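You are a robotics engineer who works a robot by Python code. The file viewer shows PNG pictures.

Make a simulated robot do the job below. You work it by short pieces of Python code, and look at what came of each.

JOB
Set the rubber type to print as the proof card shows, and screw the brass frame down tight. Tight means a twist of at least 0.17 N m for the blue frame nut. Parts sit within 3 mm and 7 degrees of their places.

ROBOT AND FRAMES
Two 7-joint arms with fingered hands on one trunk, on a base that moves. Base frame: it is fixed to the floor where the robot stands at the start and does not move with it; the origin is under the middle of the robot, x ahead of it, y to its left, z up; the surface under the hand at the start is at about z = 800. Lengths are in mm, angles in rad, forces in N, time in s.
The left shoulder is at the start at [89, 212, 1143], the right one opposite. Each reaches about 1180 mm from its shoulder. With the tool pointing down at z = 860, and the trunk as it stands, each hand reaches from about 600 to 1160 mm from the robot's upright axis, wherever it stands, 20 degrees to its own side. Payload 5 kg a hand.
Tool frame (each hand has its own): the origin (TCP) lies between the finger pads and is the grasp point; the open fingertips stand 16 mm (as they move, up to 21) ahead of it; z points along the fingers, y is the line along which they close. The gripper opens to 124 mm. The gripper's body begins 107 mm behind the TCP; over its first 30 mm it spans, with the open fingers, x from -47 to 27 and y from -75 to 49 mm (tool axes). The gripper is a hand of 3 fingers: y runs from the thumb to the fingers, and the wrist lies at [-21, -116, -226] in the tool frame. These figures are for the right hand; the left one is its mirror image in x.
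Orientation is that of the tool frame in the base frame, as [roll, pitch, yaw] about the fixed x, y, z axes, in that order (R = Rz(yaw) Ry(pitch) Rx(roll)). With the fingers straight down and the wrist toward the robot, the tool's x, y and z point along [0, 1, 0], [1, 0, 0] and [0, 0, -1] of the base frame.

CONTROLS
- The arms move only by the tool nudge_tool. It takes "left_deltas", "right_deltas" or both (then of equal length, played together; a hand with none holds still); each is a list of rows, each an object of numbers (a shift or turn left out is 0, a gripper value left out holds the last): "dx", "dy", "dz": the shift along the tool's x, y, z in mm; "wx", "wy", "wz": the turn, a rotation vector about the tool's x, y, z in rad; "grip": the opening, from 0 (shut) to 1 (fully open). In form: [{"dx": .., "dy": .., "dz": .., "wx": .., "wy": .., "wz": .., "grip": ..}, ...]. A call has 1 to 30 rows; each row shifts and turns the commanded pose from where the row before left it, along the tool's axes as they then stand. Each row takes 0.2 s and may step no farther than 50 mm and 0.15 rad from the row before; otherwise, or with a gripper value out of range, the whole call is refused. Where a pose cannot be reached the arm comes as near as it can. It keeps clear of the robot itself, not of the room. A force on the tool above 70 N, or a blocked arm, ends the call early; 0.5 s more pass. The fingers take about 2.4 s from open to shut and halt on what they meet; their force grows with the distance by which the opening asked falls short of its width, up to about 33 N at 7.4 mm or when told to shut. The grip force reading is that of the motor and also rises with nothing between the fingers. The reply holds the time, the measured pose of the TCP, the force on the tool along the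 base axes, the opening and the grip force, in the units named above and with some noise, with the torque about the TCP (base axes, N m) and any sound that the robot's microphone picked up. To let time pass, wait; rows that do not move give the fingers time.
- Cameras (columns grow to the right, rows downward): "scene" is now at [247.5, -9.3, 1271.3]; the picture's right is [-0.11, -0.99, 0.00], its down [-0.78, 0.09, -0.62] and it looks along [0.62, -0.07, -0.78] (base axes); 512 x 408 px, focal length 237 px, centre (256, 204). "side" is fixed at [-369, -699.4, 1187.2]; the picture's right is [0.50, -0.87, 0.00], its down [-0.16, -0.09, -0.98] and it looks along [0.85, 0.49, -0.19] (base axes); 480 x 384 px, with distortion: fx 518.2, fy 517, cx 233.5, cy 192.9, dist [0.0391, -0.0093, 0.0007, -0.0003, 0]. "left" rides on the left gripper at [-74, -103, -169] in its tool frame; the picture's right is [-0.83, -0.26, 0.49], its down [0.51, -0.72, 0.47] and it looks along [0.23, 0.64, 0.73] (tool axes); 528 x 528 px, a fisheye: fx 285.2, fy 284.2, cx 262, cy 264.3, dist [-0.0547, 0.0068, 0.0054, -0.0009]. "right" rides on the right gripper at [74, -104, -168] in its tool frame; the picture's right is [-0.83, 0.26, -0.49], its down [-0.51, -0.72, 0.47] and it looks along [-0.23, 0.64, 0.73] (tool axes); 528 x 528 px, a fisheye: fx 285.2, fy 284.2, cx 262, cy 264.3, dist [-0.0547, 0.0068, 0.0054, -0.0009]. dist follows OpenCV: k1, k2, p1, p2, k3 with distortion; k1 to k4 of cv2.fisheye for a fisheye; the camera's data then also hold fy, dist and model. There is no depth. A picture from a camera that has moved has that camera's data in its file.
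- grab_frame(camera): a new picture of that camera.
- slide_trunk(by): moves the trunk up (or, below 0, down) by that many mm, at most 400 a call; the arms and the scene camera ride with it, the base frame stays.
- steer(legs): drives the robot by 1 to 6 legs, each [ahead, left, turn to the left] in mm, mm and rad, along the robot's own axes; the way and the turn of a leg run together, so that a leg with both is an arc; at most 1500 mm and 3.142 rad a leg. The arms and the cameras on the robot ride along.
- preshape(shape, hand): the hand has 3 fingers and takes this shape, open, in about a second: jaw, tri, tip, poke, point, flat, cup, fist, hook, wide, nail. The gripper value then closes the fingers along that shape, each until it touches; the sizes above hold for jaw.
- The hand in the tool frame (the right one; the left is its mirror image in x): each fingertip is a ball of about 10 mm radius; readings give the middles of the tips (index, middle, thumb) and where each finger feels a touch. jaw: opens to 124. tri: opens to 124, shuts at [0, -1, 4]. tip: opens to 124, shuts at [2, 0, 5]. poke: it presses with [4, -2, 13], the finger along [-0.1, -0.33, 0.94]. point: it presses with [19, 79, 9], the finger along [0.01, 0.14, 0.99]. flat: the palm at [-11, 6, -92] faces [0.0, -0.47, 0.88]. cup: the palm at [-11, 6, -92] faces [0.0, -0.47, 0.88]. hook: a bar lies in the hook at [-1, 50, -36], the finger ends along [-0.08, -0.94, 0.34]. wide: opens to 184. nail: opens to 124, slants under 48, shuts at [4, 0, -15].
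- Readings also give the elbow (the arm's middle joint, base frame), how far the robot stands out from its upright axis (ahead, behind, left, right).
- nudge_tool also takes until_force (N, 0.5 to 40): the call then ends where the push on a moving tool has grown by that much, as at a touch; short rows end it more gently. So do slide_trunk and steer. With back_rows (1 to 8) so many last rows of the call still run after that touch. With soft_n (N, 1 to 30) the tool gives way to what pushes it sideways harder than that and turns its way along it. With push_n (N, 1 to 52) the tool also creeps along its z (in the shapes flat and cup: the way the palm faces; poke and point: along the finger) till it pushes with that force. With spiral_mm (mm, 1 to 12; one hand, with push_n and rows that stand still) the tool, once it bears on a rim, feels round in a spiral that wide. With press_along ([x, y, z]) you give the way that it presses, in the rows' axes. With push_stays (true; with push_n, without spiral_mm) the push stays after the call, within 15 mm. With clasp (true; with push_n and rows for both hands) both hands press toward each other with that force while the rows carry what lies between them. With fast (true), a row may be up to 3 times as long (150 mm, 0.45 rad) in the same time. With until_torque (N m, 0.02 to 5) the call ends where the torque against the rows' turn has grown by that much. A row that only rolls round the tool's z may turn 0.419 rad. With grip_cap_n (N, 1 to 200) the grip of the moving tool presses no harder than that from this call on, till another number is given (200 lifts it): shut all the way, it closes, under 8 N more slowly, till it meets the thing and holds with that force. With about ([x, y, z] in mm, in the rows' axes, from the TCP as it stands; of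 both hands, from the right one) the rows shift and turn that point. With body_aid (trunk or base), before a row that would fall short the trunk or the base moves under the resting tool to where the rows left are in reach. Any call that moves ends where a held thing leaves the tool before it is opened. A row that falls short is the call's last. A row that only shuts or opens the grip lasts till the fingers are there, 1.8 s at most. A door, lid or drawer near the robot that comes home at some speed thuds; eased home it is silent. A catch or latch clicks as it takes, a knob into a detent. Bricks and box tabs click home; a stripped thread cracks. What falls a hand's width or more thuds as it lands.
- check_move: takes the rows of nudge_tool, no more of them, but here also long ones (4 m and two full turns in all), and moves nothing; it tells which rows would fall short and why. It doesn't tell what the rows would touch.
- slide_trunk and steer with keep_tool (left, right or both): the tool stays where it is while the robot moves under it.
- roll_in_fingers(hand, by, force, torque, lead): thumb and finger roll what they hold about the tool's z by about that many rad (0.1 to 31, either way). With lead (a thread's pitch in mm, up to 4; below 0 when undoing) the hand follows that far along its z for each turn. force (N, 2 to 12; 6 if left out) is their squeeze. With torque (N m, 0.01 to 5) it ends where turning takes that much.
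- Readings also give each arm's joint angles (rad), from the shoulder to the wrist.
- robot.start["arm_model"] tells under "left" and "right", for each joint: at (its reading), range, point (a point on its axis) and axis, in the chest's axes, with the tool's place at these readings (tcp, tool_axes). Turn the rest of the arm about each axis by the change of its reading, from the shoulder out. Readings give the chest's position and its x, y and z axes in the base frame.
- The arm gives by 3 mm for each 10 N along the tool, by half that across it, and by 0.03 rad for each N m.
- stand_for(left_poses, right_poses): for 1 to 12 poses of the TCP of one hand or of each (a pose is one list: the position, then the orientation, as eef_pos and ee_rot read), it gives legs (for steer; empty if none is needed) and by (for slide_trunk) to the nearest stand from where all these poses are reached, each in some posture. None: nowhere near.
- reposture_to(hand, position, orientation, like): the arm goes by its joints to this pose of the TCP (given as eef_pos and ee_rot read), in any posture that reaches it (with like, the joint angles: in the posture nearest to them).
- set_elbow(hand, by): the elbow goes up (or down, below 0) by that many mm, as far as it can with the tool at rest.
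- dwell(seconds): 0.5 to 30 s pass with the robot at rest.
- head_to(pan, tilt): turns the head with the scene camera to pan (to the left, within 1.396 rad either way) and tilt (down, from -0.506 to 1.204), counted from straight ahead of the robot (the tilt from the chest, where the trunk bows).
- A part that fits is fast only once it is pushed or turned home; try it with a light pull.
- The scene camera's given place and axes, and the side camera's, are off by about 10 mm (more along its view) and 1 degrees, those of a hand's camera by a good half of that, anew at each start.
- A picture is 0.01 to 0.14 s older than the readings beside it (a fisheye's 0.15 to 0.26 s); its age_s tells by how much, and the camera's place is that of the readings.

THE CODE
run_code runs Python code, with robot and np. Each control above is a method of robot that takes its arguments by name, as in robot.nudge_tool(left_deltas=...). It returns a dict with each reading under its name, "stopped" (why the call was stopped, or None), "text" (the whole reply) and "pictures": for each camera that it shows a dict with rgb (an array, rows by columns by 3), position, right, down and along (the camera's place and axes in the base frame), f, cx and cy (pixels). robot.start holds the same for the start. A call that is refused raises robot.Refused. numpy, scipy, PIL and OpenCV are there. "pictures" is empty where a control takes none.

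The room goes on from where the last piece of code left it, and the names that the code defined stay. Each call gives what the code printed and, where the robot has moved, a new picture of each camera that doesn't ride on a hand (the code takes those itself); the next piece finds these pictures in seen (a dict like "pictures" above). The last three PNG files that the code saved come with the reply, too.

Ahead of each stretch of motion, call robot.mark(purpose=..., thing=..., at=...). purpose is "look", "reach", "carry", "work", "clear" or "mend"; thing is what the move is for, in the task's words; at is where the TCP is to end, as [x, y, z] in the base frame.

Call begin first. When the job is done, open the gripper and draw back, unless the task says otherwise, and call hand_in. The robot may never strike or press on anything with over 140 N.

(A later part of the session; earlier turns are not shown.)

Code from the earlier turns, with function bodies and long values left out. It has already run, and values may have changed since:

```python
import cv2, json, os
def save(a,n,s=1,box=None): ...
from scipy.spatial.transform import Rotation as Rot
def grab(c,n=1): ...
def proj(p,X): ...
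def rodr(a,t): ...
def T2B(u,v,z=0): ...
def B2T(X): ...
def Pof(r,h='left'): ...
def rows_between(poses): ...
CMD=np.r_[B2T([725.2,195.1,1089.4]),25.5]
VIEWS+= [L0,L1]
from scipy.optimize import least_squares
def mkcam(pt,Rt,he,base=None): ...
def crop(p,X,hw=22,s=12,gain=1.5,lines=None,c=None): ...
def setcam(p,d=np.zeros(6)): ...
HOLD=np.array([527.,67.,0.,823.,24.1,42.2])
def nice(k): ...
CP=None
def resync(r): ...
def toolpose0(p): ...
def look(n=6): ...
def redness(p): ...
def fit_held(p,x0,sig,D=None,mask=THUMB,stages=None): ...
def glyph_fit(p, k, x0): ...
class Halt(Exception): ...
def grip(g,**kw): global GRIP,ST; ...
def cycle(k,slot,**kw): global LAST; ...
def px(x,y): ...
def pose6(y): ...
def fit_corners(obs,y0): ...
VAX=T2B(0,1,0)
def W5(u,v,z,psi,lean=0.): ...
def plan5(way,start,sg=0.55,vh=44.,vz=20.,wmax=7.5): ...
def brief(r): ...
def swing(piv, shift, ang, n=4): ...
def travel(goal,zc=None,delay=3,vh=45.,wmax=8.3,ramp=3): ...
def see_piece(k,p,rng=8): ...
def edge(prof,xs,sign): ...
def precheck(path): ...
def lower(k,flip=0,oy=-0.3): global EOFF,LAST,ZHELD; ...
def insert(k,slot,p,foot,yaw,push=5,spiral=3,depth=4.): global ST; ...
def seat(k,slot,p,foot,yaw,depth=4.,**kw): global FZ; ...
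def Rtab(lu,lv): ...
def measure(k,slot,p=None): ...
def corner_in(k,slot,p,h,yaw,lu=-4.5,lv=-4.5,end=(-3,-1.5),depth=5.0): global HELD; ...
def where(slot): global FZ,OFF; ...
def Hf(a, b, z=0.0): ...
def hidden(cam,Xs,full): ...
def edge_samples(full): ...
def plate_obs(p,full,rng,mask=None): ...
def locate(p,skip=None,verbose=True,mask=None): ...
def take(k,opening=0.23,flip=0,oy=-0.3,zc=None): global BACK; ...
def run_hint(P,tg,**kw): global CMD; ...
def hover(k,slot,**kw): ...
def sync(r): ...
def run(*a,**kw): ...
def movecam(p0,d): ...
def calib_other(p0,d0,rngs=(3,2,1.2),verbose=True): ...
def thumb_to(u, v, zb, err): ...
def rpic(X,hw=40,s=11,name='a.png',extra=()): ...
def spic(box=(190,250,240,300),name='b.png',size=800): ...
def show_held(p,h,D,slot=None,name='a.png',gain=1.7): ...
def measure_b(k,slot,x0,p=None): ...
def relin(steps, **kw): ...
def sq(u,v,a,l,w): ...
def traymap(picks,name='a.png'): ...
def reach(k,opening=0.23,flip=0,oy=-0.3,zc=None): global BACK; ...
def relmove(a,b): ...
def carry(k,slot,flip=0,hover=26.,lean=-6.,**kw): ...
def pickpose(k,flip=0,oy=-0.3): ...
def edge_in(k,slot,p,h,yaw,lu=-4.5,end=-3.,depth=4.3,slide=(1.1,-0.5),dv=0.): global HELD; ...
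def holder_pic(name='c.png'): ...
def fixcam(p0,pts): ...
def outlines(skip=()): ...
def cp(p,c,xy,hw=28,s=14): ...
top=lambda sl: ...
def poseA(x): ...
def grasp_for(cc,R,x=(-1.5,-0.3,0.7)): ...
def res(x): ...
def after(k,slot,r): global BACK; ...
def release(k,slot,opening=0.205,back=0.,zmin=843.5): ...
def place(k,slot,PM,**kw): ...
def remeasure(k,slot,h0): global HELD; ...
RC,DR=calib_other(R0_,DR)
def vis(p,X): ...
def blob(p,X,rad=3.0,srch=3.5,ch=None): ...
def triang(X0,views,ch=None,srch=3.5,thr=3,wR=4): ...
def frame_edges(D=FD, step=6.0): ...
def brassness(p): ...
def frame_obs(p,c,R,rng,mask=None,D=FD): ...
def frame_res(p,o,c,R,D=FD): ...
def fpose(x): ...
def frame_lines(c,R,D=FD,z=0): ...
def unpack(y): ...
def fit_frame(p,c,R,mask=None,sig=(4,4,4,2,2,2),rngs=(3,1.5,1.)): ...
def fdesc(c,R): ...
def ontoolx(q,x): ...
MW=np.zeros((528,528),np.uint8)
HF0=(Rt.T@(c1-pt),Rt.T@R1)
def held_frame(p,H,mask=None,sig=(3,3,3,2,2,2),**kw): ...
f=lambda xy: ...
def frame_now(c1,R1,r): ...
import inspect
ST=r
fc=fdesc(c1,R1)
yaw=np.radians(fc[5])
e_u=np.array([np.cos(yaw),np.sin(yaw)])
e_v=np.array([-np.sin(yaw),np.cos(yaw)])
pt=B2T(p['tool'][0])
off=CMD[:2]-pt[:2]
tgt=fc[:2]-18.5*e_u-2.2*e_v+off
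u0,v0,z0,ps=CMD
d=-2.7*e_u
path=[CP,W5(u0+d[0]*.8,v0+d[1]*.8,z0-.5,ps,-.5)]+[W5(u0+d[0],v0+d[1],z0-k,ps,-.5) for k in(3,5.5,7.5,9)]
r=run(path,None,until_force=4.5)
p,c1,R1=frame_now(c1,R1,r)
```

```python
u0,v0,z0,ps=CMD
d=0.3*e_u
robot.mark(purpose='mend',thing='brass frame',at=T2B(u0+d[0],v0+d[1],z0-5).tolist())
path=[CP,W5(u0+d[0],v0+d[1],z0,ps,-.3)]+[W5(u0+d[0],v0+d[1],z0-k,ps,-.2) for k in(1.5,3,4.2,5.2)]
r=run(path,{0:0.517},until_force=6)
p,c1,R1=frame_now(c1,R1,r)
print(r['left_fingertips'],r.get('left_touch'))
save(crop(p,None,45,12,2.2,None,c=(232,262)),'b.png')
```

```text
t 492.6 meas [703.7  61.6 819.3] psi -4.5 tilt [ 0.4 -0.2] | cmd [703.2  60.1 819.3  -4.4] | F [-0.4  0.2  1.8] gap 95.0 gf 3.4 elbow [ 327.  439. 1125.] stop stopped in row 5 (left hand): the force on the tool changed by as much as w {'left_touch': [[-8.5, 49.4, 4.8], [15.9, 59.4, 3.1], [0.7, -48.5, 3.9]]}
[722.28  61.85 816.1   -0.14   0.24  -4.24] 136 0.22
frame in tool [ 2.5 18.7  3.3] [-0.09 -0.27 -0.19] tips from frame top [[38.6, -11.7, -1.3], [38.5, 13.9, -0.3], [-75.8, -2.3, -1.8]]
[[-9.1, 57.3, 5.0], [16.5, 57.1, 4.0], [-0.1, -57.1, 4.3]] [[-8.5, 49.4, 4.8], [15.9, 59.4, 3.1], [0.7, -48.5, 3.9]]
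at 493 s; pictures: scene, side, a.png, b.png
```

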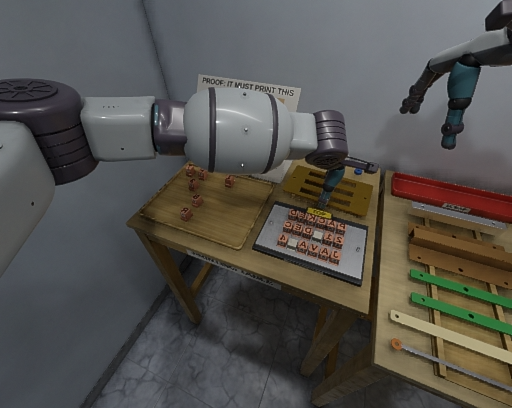

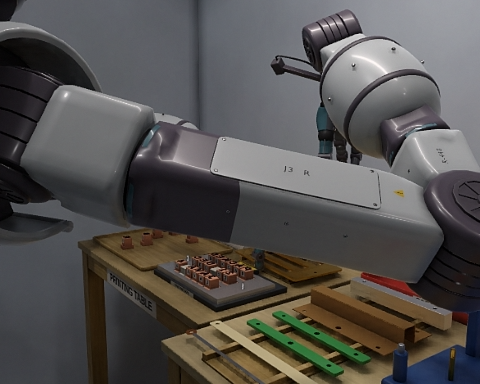

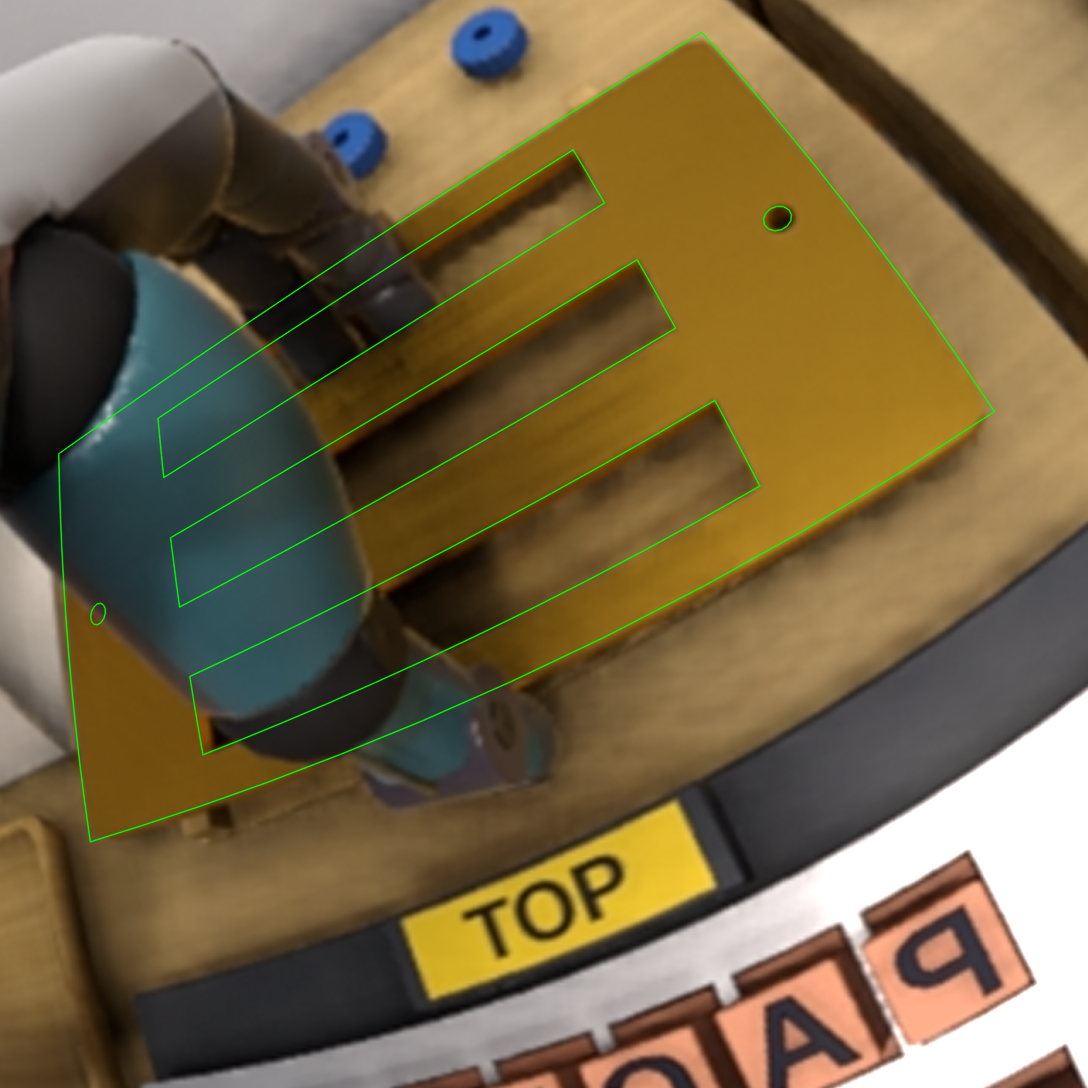

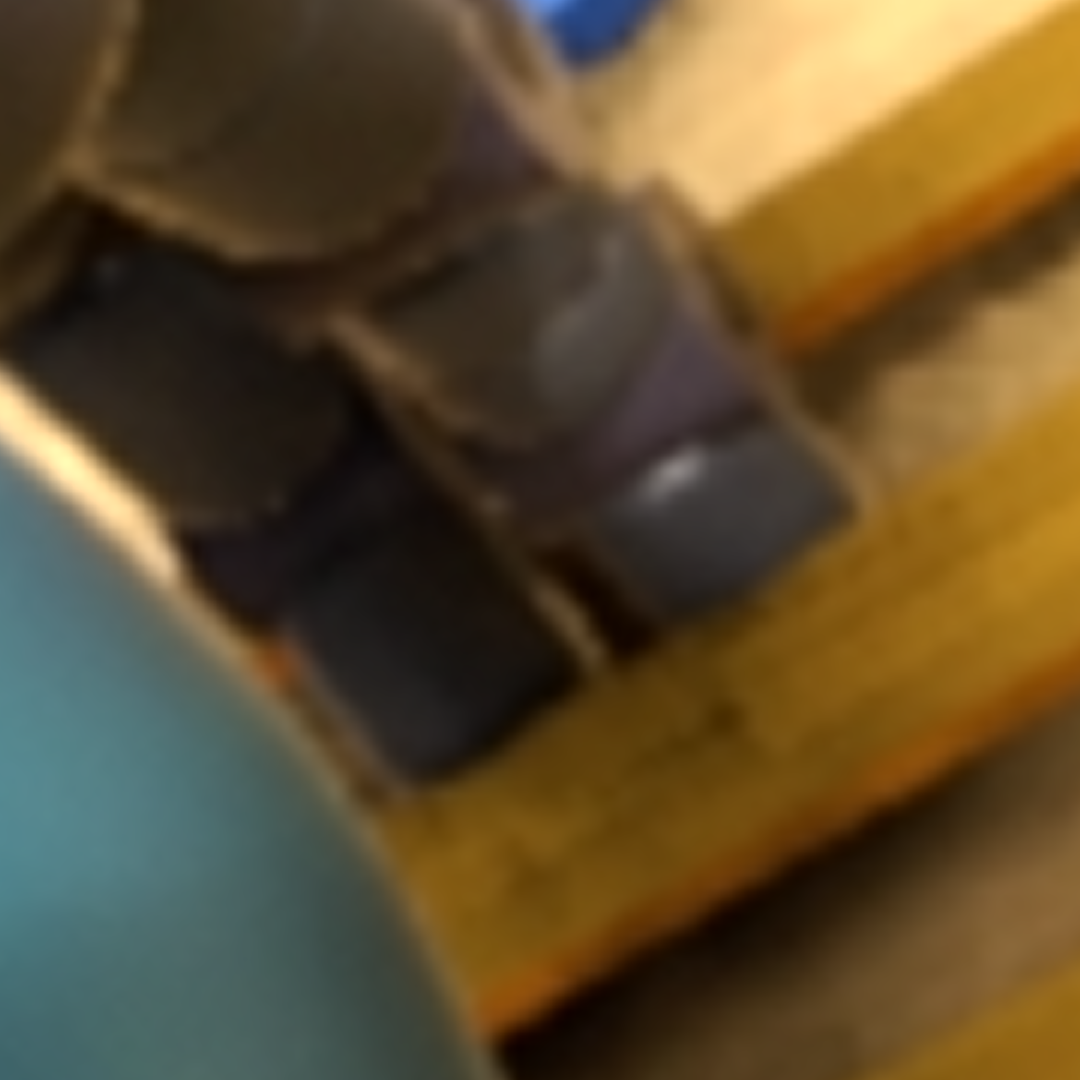

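```python
def rotabout(P,X,deg,ax=None):
    Q=rodr(VAX if ax is None else ax,np.radians(deg)); return (X+Q@(P[0]-X),Q@P[1])
X=CP[0]+CP[1]@np.array([3,57,4.5])
a=rotabout(CP,X,-1.0); b=rotabout(CP,X,-2.0); b=(b[0]+[0,0,-1.0],b[1])
print('thumb dz',(b[0]+b[1]@[0,-57,4]-(CP[0]+CP[1]@[0,-57,4])).round(1))
robot.mark(purpose='mend',thing='brass frame',at=b[0].tolist())
r=run([CP,a,b],None)
print(r['left_fingertips'],r.get('left_touch'))
r=robot.nudge_tool(left_deltas=[dict(grip=0.47),{}],push_n=5,grip_cap_n=20); ST=r; GRIP=0.47; resync(r)
print(brief(r)); print(r['left_fingertips'],r['left_touch'])
p,c1,R1=frame_now(c1,R1,r)
```

```text
thumb dz [ 0.1 -0.  -5. ]
t 493.4 meas [703.6  60.7 816.2] psi -4.4 tilt [ 2.2 -0.1] | cmd [703.1  60.1 816.3  -4.4] | F [-0.2 -0.1  3.6] gap 95.8 gf 1.1 elbow [ 325.  443. 1123.] stop  {'left_touch': [None, [12.9, 56.3, 11.4], [-0.3, -48.6, 1.5]]}
[[-8.9, 58.0, 4.8], [16.2, 58.2, 4.0], [-0.1, -57.1, 4.3]] [None, [12.9, 56.3, 11.4], [-0.3, -48.6, 1.5]]
t 494.3 meas [703.3  60.6 816.3] psi -4.5 tilt [ 2.2 -0. ] | cmd [703.3  60.6 816.3  -4.5] | F [ 0.1 -0.4  3.4] gap 94.3 gf 19.9 elbow [ 325.  443. 1123.] stop 
[[-7.8, 56.3, 6.4], [15.7, 57.3, 5.0], [0.5, -55.2, 4.5]] [[-8.1, 49.2, 5.2], [13.7, 52.7, 9.1], [-0.6, -48.8, 2.7]]
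[722.85  61.96 814.98  -0.17   0.25  -4.39] 133 0.19
frame in tool [ 2.9 19.3  2.1] [ 1.79 -0.6  -0.12] tips from frame top [[37.1, -10.8, -2.8], [38.1, 12.7, -1.2], [-74.3, -2.2, -5.6]]
at 494 s; pictures: scene, side, a.png
```

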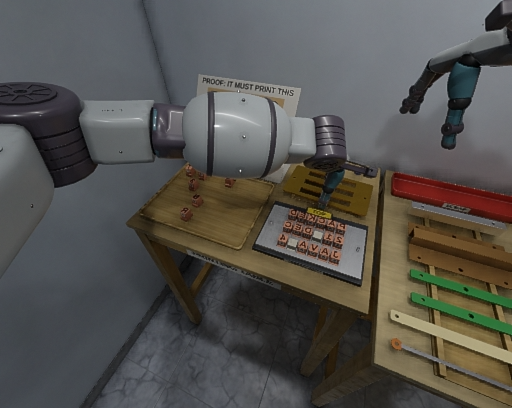

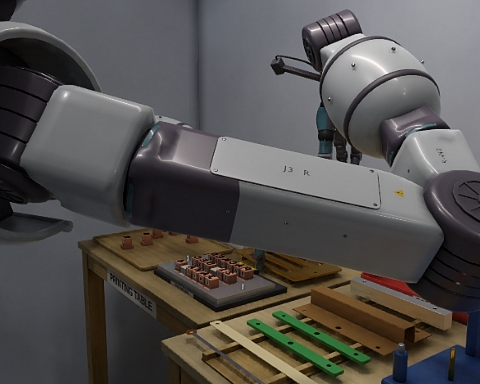

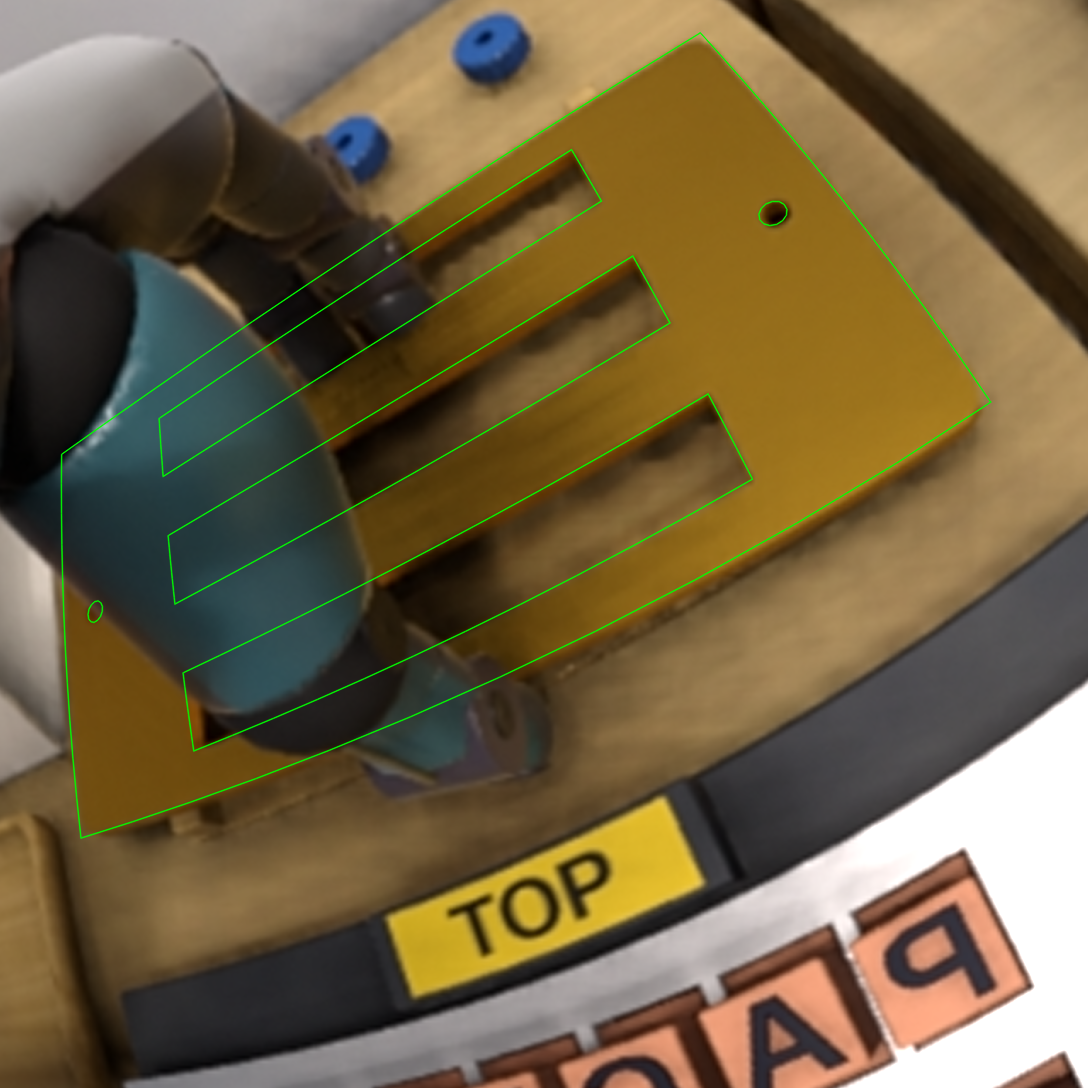

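```python
p0,R0=CP
robot.mark(purpose='carry',thing='brass frame',at=(p0+[0,0,12]).tolist())
r=run([CP,(p0+[0,0,2.5],R0),(p0+[0,0,7],R0),(p0+[0,0,11.],R0),(p0+[0,0,12.],R0)],None,tail=[{},{}])
print(r['left_fingertips'],r['left_touch'],r['left_torque'])
p,c1,R1=frame_now(c1+[0,0,8],R1,r)
```

```text
t 496.0 meas [701.8  61.4 825.6] psi -4.3 tilt [ 1.6 -0. ] | cmd [703.3  60.6 828.3  -4.5] | F [-0.  -0.1 -7.9] gap 94.3 gf 19.8 elbow [ 325.  444. 1125.] stop  {'left_mean force': [-0.04, -0.21, -6.97], 'left_touch': [[-8.5, 48.7, 6.0], [15.6, 48.3, 4.9], [-0.6, -47.6, 2.0]]}
[[-7.8, 56.3, 6.4], [15.9, 56.0, 4.5], [0.5, -55.2, 4.5]] [[-8.5, 48.7, 6.0], [15.6, 48.3, 4.9], [-0.6, -47.6, 2.0]] [0.03, 0.09, -0.03]
[721.89  62.42 824.2   -1.86   0.67  -3.9 ] 133 0.17
frame in tool [ 2.9 19.   3.4] [ 1.88 -2.26 -0.57] tips from frame top [[37.3, -11.0, -1.7], [37.1, 12.6, 1.0], [-74.1, -1.6, -4.5]]
at 496 s; pictures: scene, side, a.png
```

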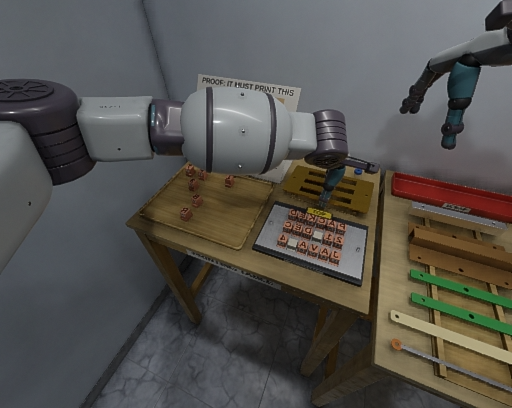

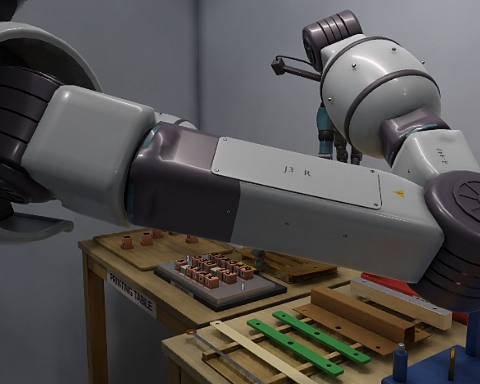

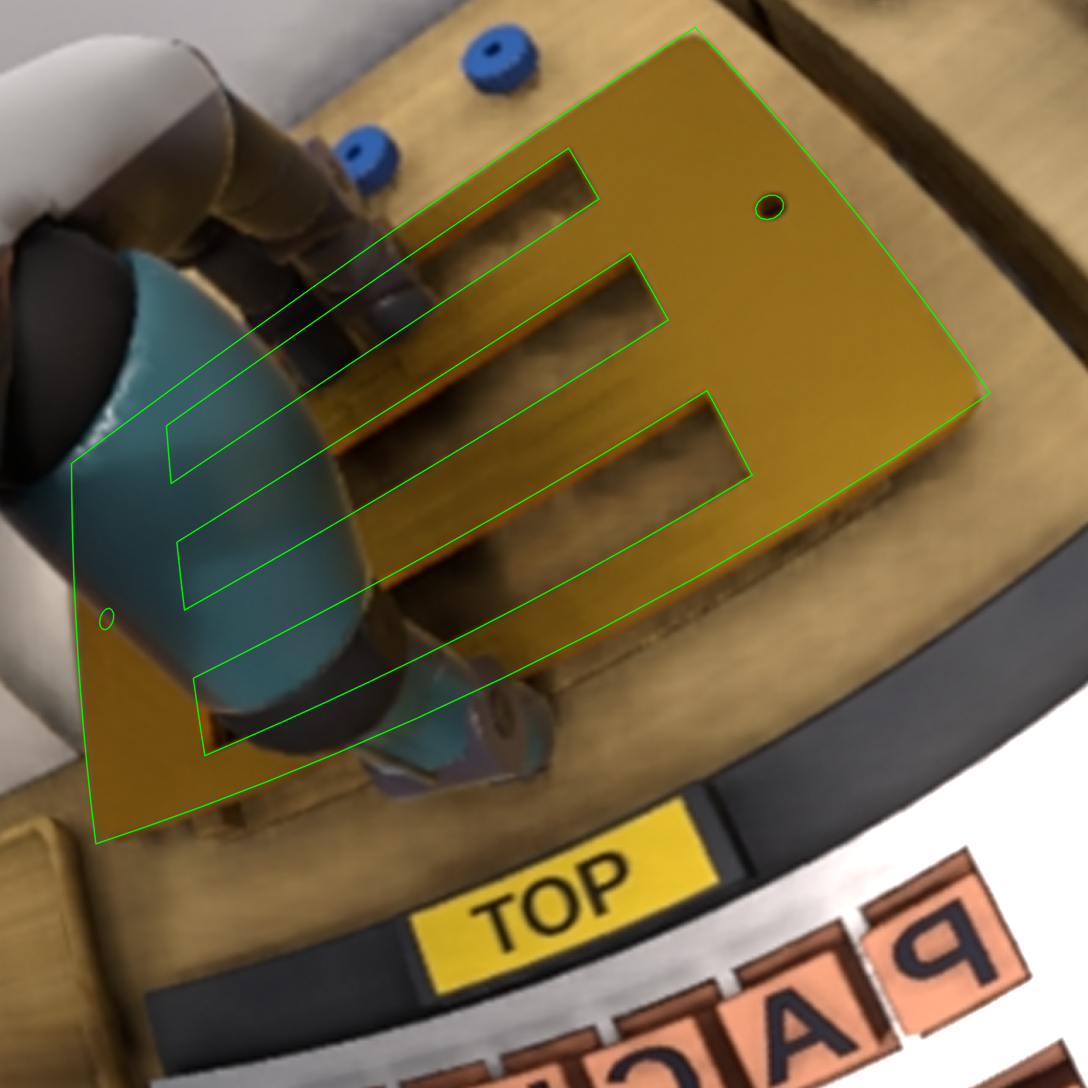

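```python
r=robot.dwell(seconds=1.0); ST=r
print(brief(r),r.get('left_mean force'))
print(r['left_fingertips'],r['left_touch'],r['left_torque'])
p,c1,R1=frame_now(c1,R1,r)
```

```text
t 497.0 meas [703.4  59.7 827. ] psi -4.3 tilt [ 1.6 -0. ] | cmd [703.3  60.6 828.3  -4.5] | F [-0.2 -0.1 -7.6] gap 94.3 gf 20.5 elbow [ 326.  441. 1128.] stop  [-0.13, -0.05, -7.03]
[[-7.8, 56.3, 6.4], [15.9, 56.0, 4.5], [0.5, -55.2, 4.5]] [[-8.4, 49.3, 4.7], [16.1, 48.9, 5.0], [-0.3, -47.4, 1.7]] [0.06, 0.13, 0.01]
[722.22  61.96 825.36  -2.61   1.17  -4.09] 133 0.17
frame in tool [ 3.2 18.6  2.9] [ 2.39 -3.02 -0.42] tips from frame top [[37.8, -11.2, -2.0], [37.5, 12.4, 1.0], [-73.6, -2.0, -5.6]]
at 497 s; pictures: scene, side, a.png
```

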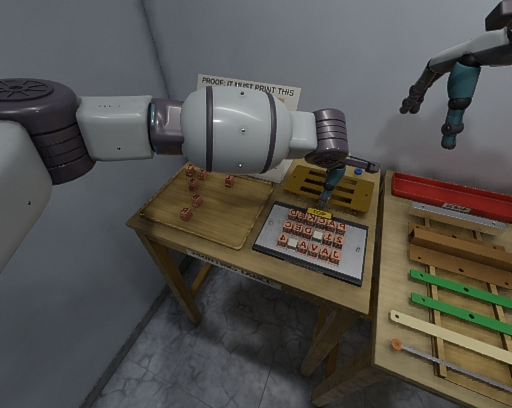

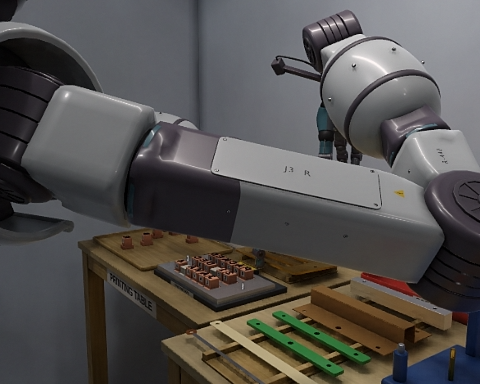

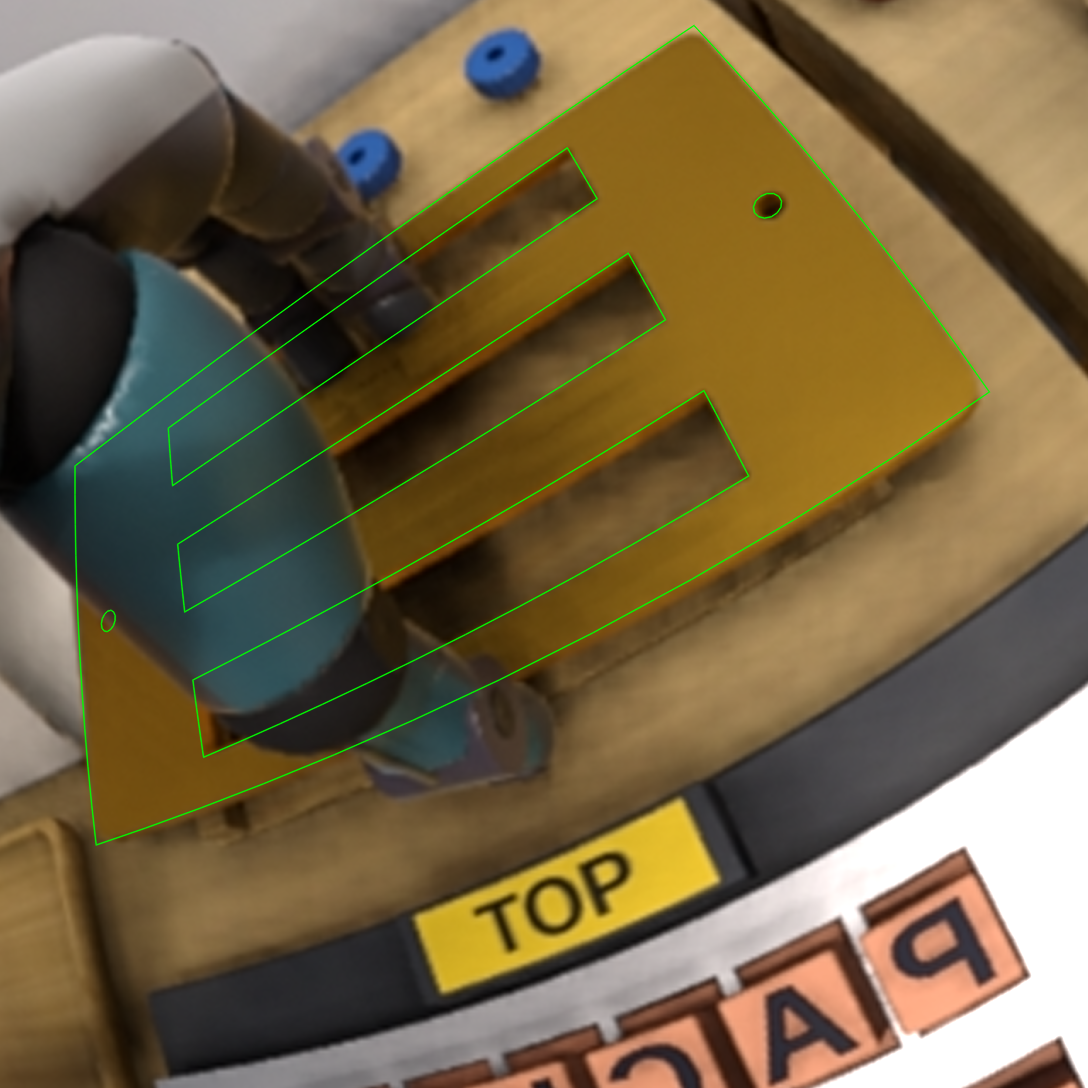

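```python
def in_tool(p,H,sig=(3,3,3,2,2,2),rngs=(1.5,1,1,1)):
    pt,Rt=p['tool']; (c,R),n,med,o=fit_frame(p,pt+Rt@H[0],Rt@H[1],MW,sig=sig,rngs=rngs); return (Rt.T@(c-pt),Rt.T@R),o
def hdesc(H): return np.r_[H[0],np.degrees(Rot.from_matrix(H[1]@HF0[1].T).as_rotvec())].round(2)
def frame_delta(pa,pb,H):
    # relative change of the in-hand pose from the same edge samples in two pictures
    pt,Rt=pa['tool']; c,R=pt+Rt@H[0],Rt@H[1]
    segs=frame_lines(c,R)[:4]; X=[];N=[]
    for ln in segs:
        ln=np.array(ln)
        for k in range(4):
            a,b=ln[12*k],ln[12*k+11]; L=np.linalg.norm(b-a); t=(b-a)/L
            for s in np.arange(6,L-6,3.): X.append(a+t*s); N.append(np.cross(t,R[:,2]))
    X=np.array(X);N=np.array(N); q=proj(pa,X); ok=(q.min(1)>6)&(q.max(1)<521); X,N,q=X[ok],N[ok],q[ok]
    ok=MW[q[:,1].astype(int),q[:,0].astype(int)]==0; X,N,q=X[ok],N[ok],q[ok]
    t=proj(pa,X+np.cross(N,R[:,2])*.1)-q; t/=np.linalg.norm(t,axis=1)[:,None]; n=np.c_[-t[:,1],t[:,0]]
    ts=np.arange(-2.5,2.51,.25); G=q[:,None,None]+ts[None,:,None,None]*n[:,None,None]+np.array([-1,0,1.])[None,None,:,None]*t[:,None,None]
    f=lambda im:(im[...,0]-1.6*im[...,2]).astype(np.float32)
    A,B=f(pa['f32']),f(pb['f32'])
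    sm=lambda I,G:cv2.remap(I,G[...,0].reshape(len(G),-1).astype(np.float32),G[...,1].reshape(len(G),-1).astype(np.float32),cv2.INTER_CUBIC).reshape(G.shape[:-1]).mean(2)
    a=sm(A,G); sh=np.arange(-4,4.01,.05); E=[]
    for s in sh:
        b=sm(B,G+s*n[:,None,None]); E.append((((a-a.mean(1,keepdims=True))-(b-b.mean(1,keepdims=True)))**2).mean(1))
    E=np.array(E); off=sh[E.argmin(0)]; ok=(a.std(1)>6)&(E.min(0)<0.1*a.var(1)); X,q,n,off=X[ok],q[ok],n[ok],off[ok]
    def res(d):
        Y=c+Rt@d[:3]+(X-c)@Rot.from_rotvec(Rt@np.radians(d[3:])).as_matrix().T
        return ((proj(pa,Y)-q)*n).sum(1)-off
    s=least_squares(res,np.zeros(6),loss='soft_l1',f_scale=.1); return s.x.round(2),len(X),np.median(np.abs(s.fun)).round(3)
HN=(p['tool'][1].T@(c1-p['tool'][0]),p['tool'][1].T@R1)
for a,b in[(-3,-2),(-2,-1)]:
    Ha,_=in_tool(VIEWS[a],HN,rngs=(4,2,1,1)); print(VIEWS[a]['st']['t'],VIEWS[b]['st']['t'],hdesc(Ha),frame_delta(VIEWS[a],VIEWS[b],Ha))
p2=look(8); setcam(p2); print(p2['r']['t'],frame_delta(VIEWS[-2],p2,HN))
for a,b in[(165,166),(169,170),(170,171)]:
    setcam(VIEWS[a]); setcam(VIEWS[b]); Ha,_=in_tool(VIEWS[a],(np.array([1.3,2,-2.]),HF0[1]),rngs=(4,2,1,1)); print(a,hdesc(Ha),frame_delta(VIEWS[a],VIEWS[b],Ha))
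```

```text
494.3 496.0 [ 2.9  19.26  2.06  1.79 -0.62 -0.13] (array([ 0.28, -0.21,  1.05,  0.82, -2.2 , -0.31]), 172, np.float64(0.108))
496.0 497.0 [ 3.21 18.67  2.92  2.37 -2.79 -0.41] (array([ 0.02, -0.05, -0.04, -0.02, -0.19,  0.02]), 186, np.float64(0.074))
Traceback (most recent call last):
  File "code186", line 31, in <module>
    p2=look(8); setcam(p2); print(p2['r']['t'],frame_delta(VIEWS[-2],p2,HN))
                                  ~~~~~~~^^^^^
KeyError: 't'
at 497 s; pictures: none, as the robot has not moved
```

```python
p=VIEWS[-1]; setcam(p)
HN,_=in_tool(p,HN,rngs=(2,1,1)); print(hdesc(HN))
pt,Rt=p['tool']; c1,R1=pt+Rt@HN[0],Rt@HN[1]; x0=fdesc(c1,R1); print(x0)
def moveP(P,fa,fb):
    Q=fb[1]@fa[1].T; return (fb[0]+Q@(P[0]-fa[0]),Q@P[1])
TILT=-7.
print('near edge dz for pitch -7:',(fpose([0,0,0,0,TILT,0])[1]@[-65.5,0,0])[2])
ZF=846.6   # frame top at its centre when the index meets the letters
xg=np.array([HOLD[0]+1.2,HOLD[1]-0.7,ZF+10,0.3,TILT,HOLD[2]])
s_=np.array([0,0,0,.015,.06,.15,.28,.44,.61,.77,.89,.96,.99,1,1.])
z_=np.array([x0[2],x0[2]+4,x0[2]+13,x0[2]+25,x0[2]+35,x0[2]+41,869,871,872,872,871,868.5,864,859,xg[2]])
a_=np.array([0,0,.02,.06,.12,.22,.34,.48,.62,.76,.88,.96,1,1,1.]); r_=np.array([0,.1,.3,.55,.75,.9,1,1,1,1,1,1,1,1,1.])
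path=[];
for s,z,a,rr in zip(s_,z_,a_,r_):
    x=x0+(xg-x0)*np.array([s,s,0,rr,a,a]); x[2]=z; f=fpose(x); path.append(moveP(CP,(c1,R1),f))
    th=B2T(f[0]+f[1]@[-73.6,-2,-14.7]); ne=[B2T(f[0]+f[1]@[-65.5,b,-4]) for b in(-118,118)]
    print(x.round(1),'thumb',th[[0,2]].round(),'near corners z',[round(e[2]) for e in ne])
path[0]=CP
print(robot.check_move(left_deltas=rows_between(path))['text'][:300])
```

```text
[ 3.27 18.49  2.87  2.45 -3.08 -0.44]
[722.14  62.   825.4   -2.68   1.24  -4.08]
near edge dz for pitch -7: -7.98244199303716
[722.1  62.  825.4  -2.7   1.2  -4.1] thumb [648. 812.] near corners z [828, 817]
[722.1  62.  829.4  -2.4   1.2  -4.1] thumb [648. 816.] near corners z [832, 822]
[722.1  62.  838.4  -1.8   1.1  -4. ] thumb [648. 825.] near corners z [839, 832]
[719.2  62.  850.4  -1.    0.7  -3.9] thumb [645. 837.] near corners z [849, 845]
[710.4  62.2 860.4  -0.4   0.3  -3.6] thumb [637. 846.] near corners z [858, 856]
[692.9  62.4 866.4   0.   -0.6  -3.2] thumb [619. 851.] near corners z [862, 862]
[667.6  62.8 869.    0.3  -1.6  -2.8] thumb [594. 852.] near corners z [863, 864]
[636.4  63.3 871.    0.3  -2.7  -2.3] thumb [564. 853.] near corners z [863, 865]
[603.2  63.8 872.    0.3  -3.9  -1.7] thumb [531. 852.] near corners z [863, 864]
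[572.   64.2 872.    0.3  -5.   -1.2] thumb [500. 851.] near corners z [862, 863]
[548.6  64.6 871.    0.3  -6.   -0.7] thumb [477. 849.] near corners z [860, 861]
[535.   64.8 868.5   0.3  -6.7  -0.4] thumb [464. 845.] near corners z [856, 858]
[529.1  64.9 864.    0.3  -7.   -0.3] thumb [458. 840.] near corners z [851, 853]
[527.2  64.9 859.    0.3  -7.   -0.3] thumb [456. 835.] near corners z [846, 848]
[527.2  64.9 856.6   0.3  -7.   -0.3] thumb [456. 833.] near corners z [844, 845]
every row is in reach
left fingertips at the last pose, as now bent (base frame): [[532.0, -196.0, 860.0], [542.0, -174.0, 862.0], [437.0, -140.0, 842.0]]
at 497 s; pictures: scene, side
```

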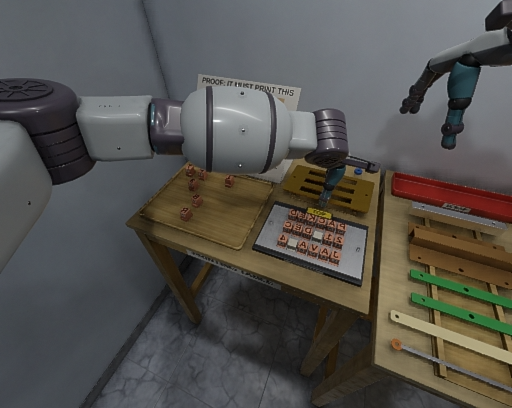

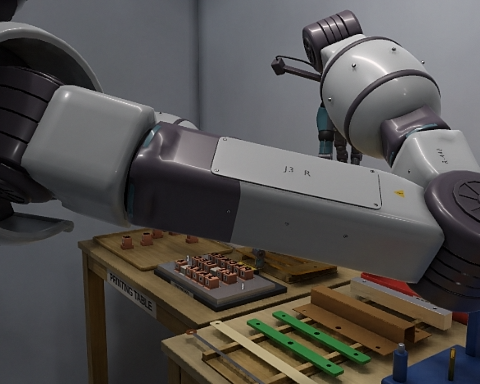

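```python
robot.mark(purpose='carry',thing='brass frame',at=path[-1][0].tolist())
r=run(path,None)
print(r['left_fingertips'],r.get('left_touch'),r['left_torque'])
p=look(10); setcam(p)
HN,_=in_tool(p,HN,rngs=(3,2,1,1)); print(hdesc(HN))
pt,Rt=p['tool']; c1,R1=pt+Rt@HN[0],Rt@HN[1]; print(fdesc(c1,R1))
save(crop(p,None,160,3.4,1.3,frame_lines(c1,R1),c=(290,330)),'a.png')
save(crop(p,None,160,3.4,1.3,None,c=(290,330)),'b.png')
holder_pic('c.png')
```

```text
t 500.1 meas [509.4  60.9 856.7] psi -0.5 tilt [10.  3.] | cmd [508.3  62.1 856.7  -0.9] | F [ 0.5  0.1 -6.8] gap 91.7 gf 19.1 elbow [ 281.  501. 1135.] stop  {'left_touch': [[-7.7, 49.0, 5.0], [16.2, 48.6, 5.0], [-0.5, -47.7, 1.1]]}
[[-8.1, 55.3, 5.5], [15.9, 56.0, 4.5], [-0.1, -56.4, 3.8]] [[-7.7, 49.0, 5.0], [16.2, 48.6, 5.0], [-0.5, -47.7, 1.1]] [0.06, 0.11, 0.0]
[ 3.25 18.98  4.17  2.8  -5.85  0.19]
[528.28  64.78 856.13  -2.39  -6.76  -0.88]
at 500 s; pictures: scene, side, a.png, b.png, c.png
```

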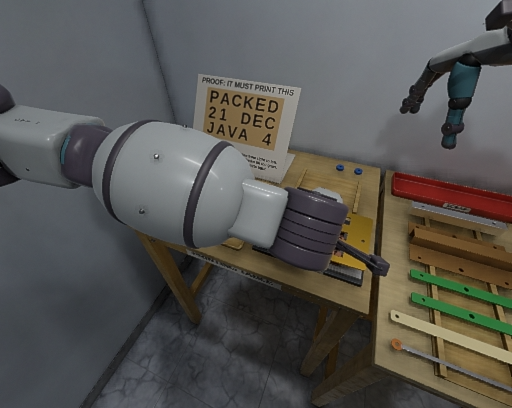

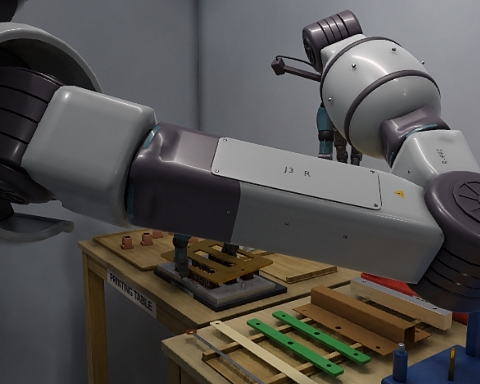

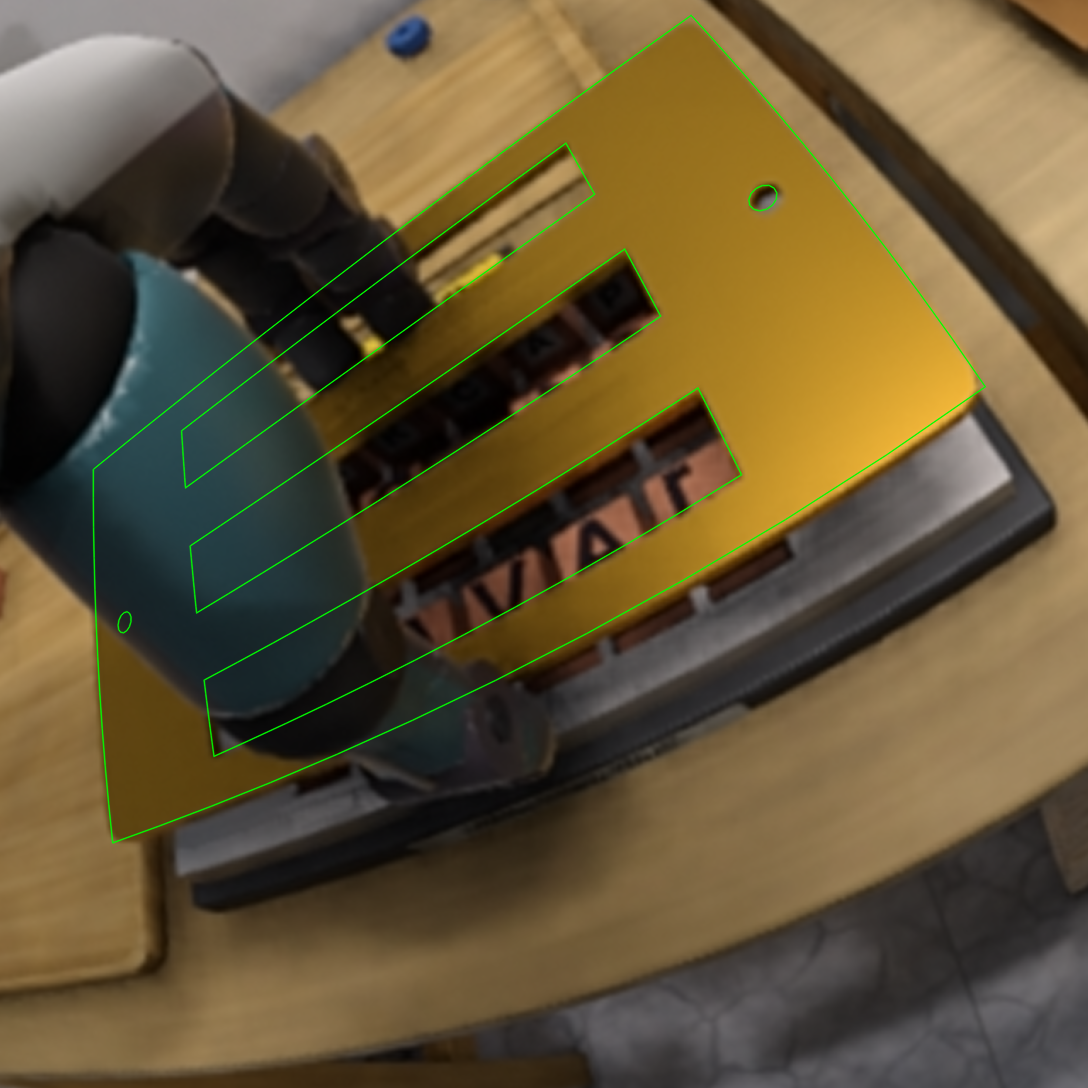

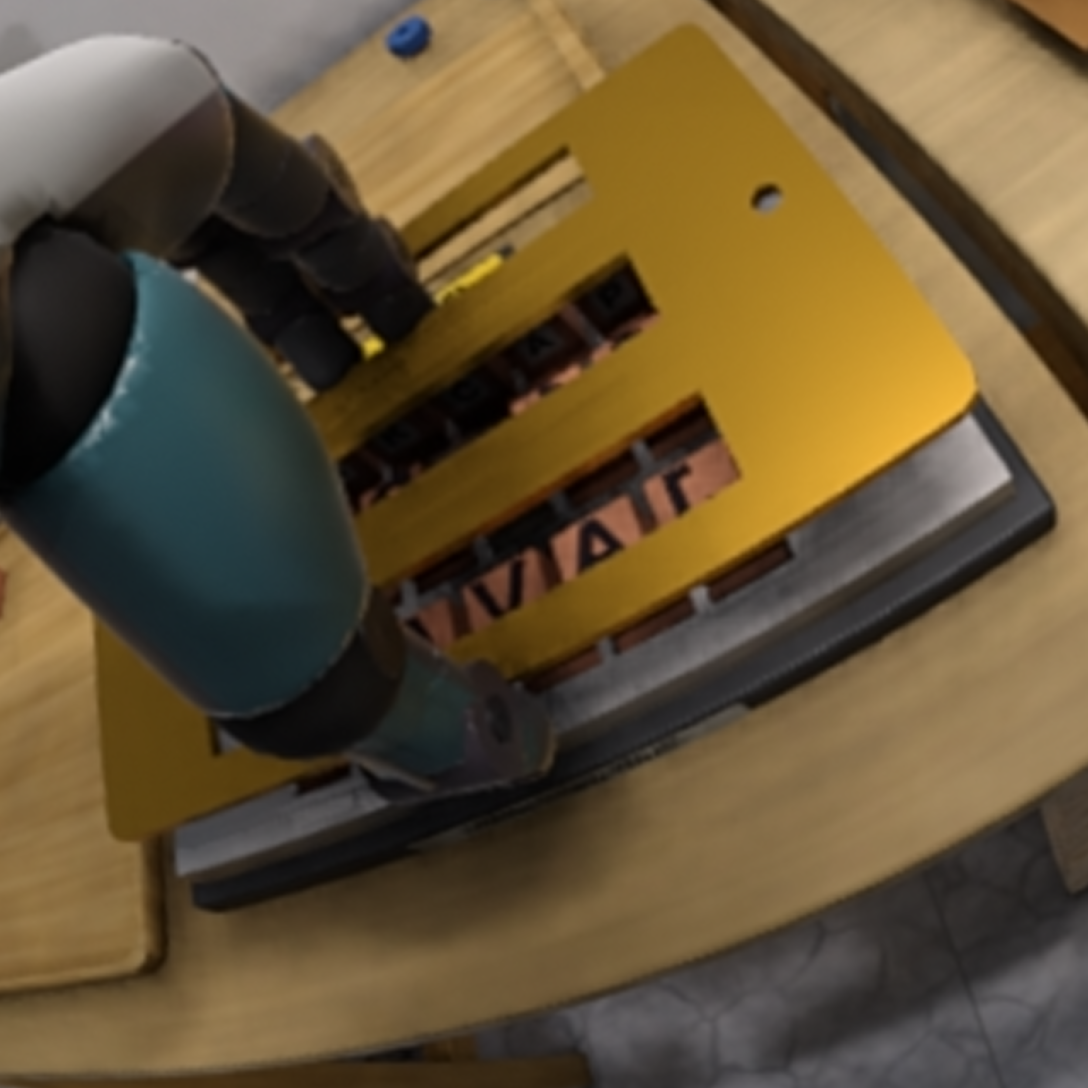

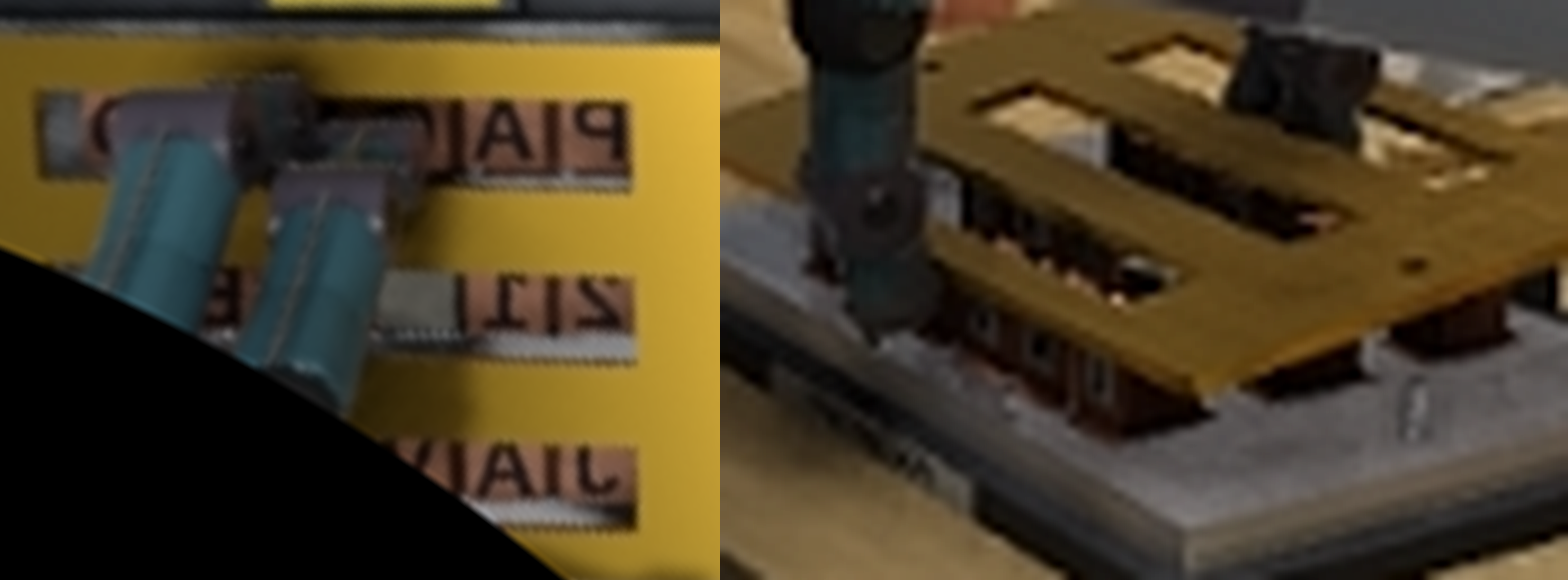

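```python
PL=p; PR=movecam(grab('right',14),DR)
def box(a0,a1,b0,b1,z,n=8):
    cs=[(a0,b0),(a0,b1),(a1,b1),(a1,b0),(a0,b0)]
    return [Hf(a,b,z) for c,d in zip(cs[:-1],cs[1:]) for a,b in np.linspace(c,d,n)]
def lab(i,j): return (1-i)*HOLD[5],(j-2.5)*HOLD[4]
def model_lines(h=10.):
    L=[box(-68,68,-118,118,0,20)]
    for i in range(3):
        for j in range(6):
            a,b=lab(i,j); L.append(box(a-h,a+h,b-h,b+h,14 if (i,j) in[(1,2),(2,4)] else 20,3))
    return L
save(np.hstack([crop(PL,None,50,8,1.7,model_lines(),c=(305,322)),crop(PL,None,50,8,1.3,model_lines(),c=(398,310))]),'a.png')
save(np.hstack([crop(PL,None,50,8,1.7,None,c=(305,322)),crop(PL,None,50,8,1.9,model_lines(),c=(215,400))]),'b.png')
q=proj(PR,Hf(0,-40,20)); print(q)
save(np.hstack([crop(PR,None,75,5.5,1.3,frame_lines(c1,R1),c=(max(q[0],75),q[1])),crop(PR,None,75,5.5,1.3,model_lines(),c=(max(q[0],75),q[1]))]),'c.png')
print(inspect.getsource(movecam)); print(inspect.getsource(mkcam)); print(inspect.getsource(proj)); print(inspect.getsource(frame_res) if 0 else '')
```

```text
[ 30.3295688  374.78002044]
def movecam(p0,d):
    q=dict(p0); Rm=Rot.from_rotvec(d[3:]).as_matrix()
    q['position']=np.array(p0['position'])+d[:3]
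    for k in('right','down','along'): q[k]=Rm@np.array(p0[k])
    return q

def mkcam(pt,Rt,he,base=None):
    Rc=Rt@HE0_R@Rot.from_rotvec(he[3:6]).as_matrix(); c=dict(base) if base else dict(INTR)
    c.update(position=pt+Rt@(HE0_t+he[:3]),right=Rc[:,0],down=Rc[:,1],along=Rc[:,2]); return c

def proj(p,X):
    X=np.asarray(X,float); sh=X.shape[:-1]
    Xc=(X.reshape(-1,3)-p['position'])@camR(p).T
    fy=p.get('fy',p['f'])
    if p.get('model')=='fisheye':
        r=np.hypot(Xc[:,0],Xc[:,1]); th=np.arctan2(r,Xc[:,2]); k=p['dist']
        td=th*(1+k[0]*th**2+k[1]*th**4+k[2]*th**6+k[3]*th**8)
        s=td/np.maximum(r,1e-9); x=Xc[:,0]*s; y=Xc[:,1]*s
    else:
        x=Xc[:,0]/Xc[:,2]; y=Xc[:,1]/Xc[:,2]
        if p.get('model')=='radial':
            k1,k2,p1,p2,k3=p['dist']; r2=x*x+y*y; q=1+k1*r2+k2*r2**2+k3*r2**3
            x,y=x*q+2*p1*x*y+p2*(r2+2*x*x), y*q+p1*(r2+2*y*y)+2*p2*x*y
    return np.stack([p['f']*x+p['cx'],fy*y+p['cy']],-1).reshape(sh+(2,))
at 500 s; pictures: a.png, b.png, c.png
```

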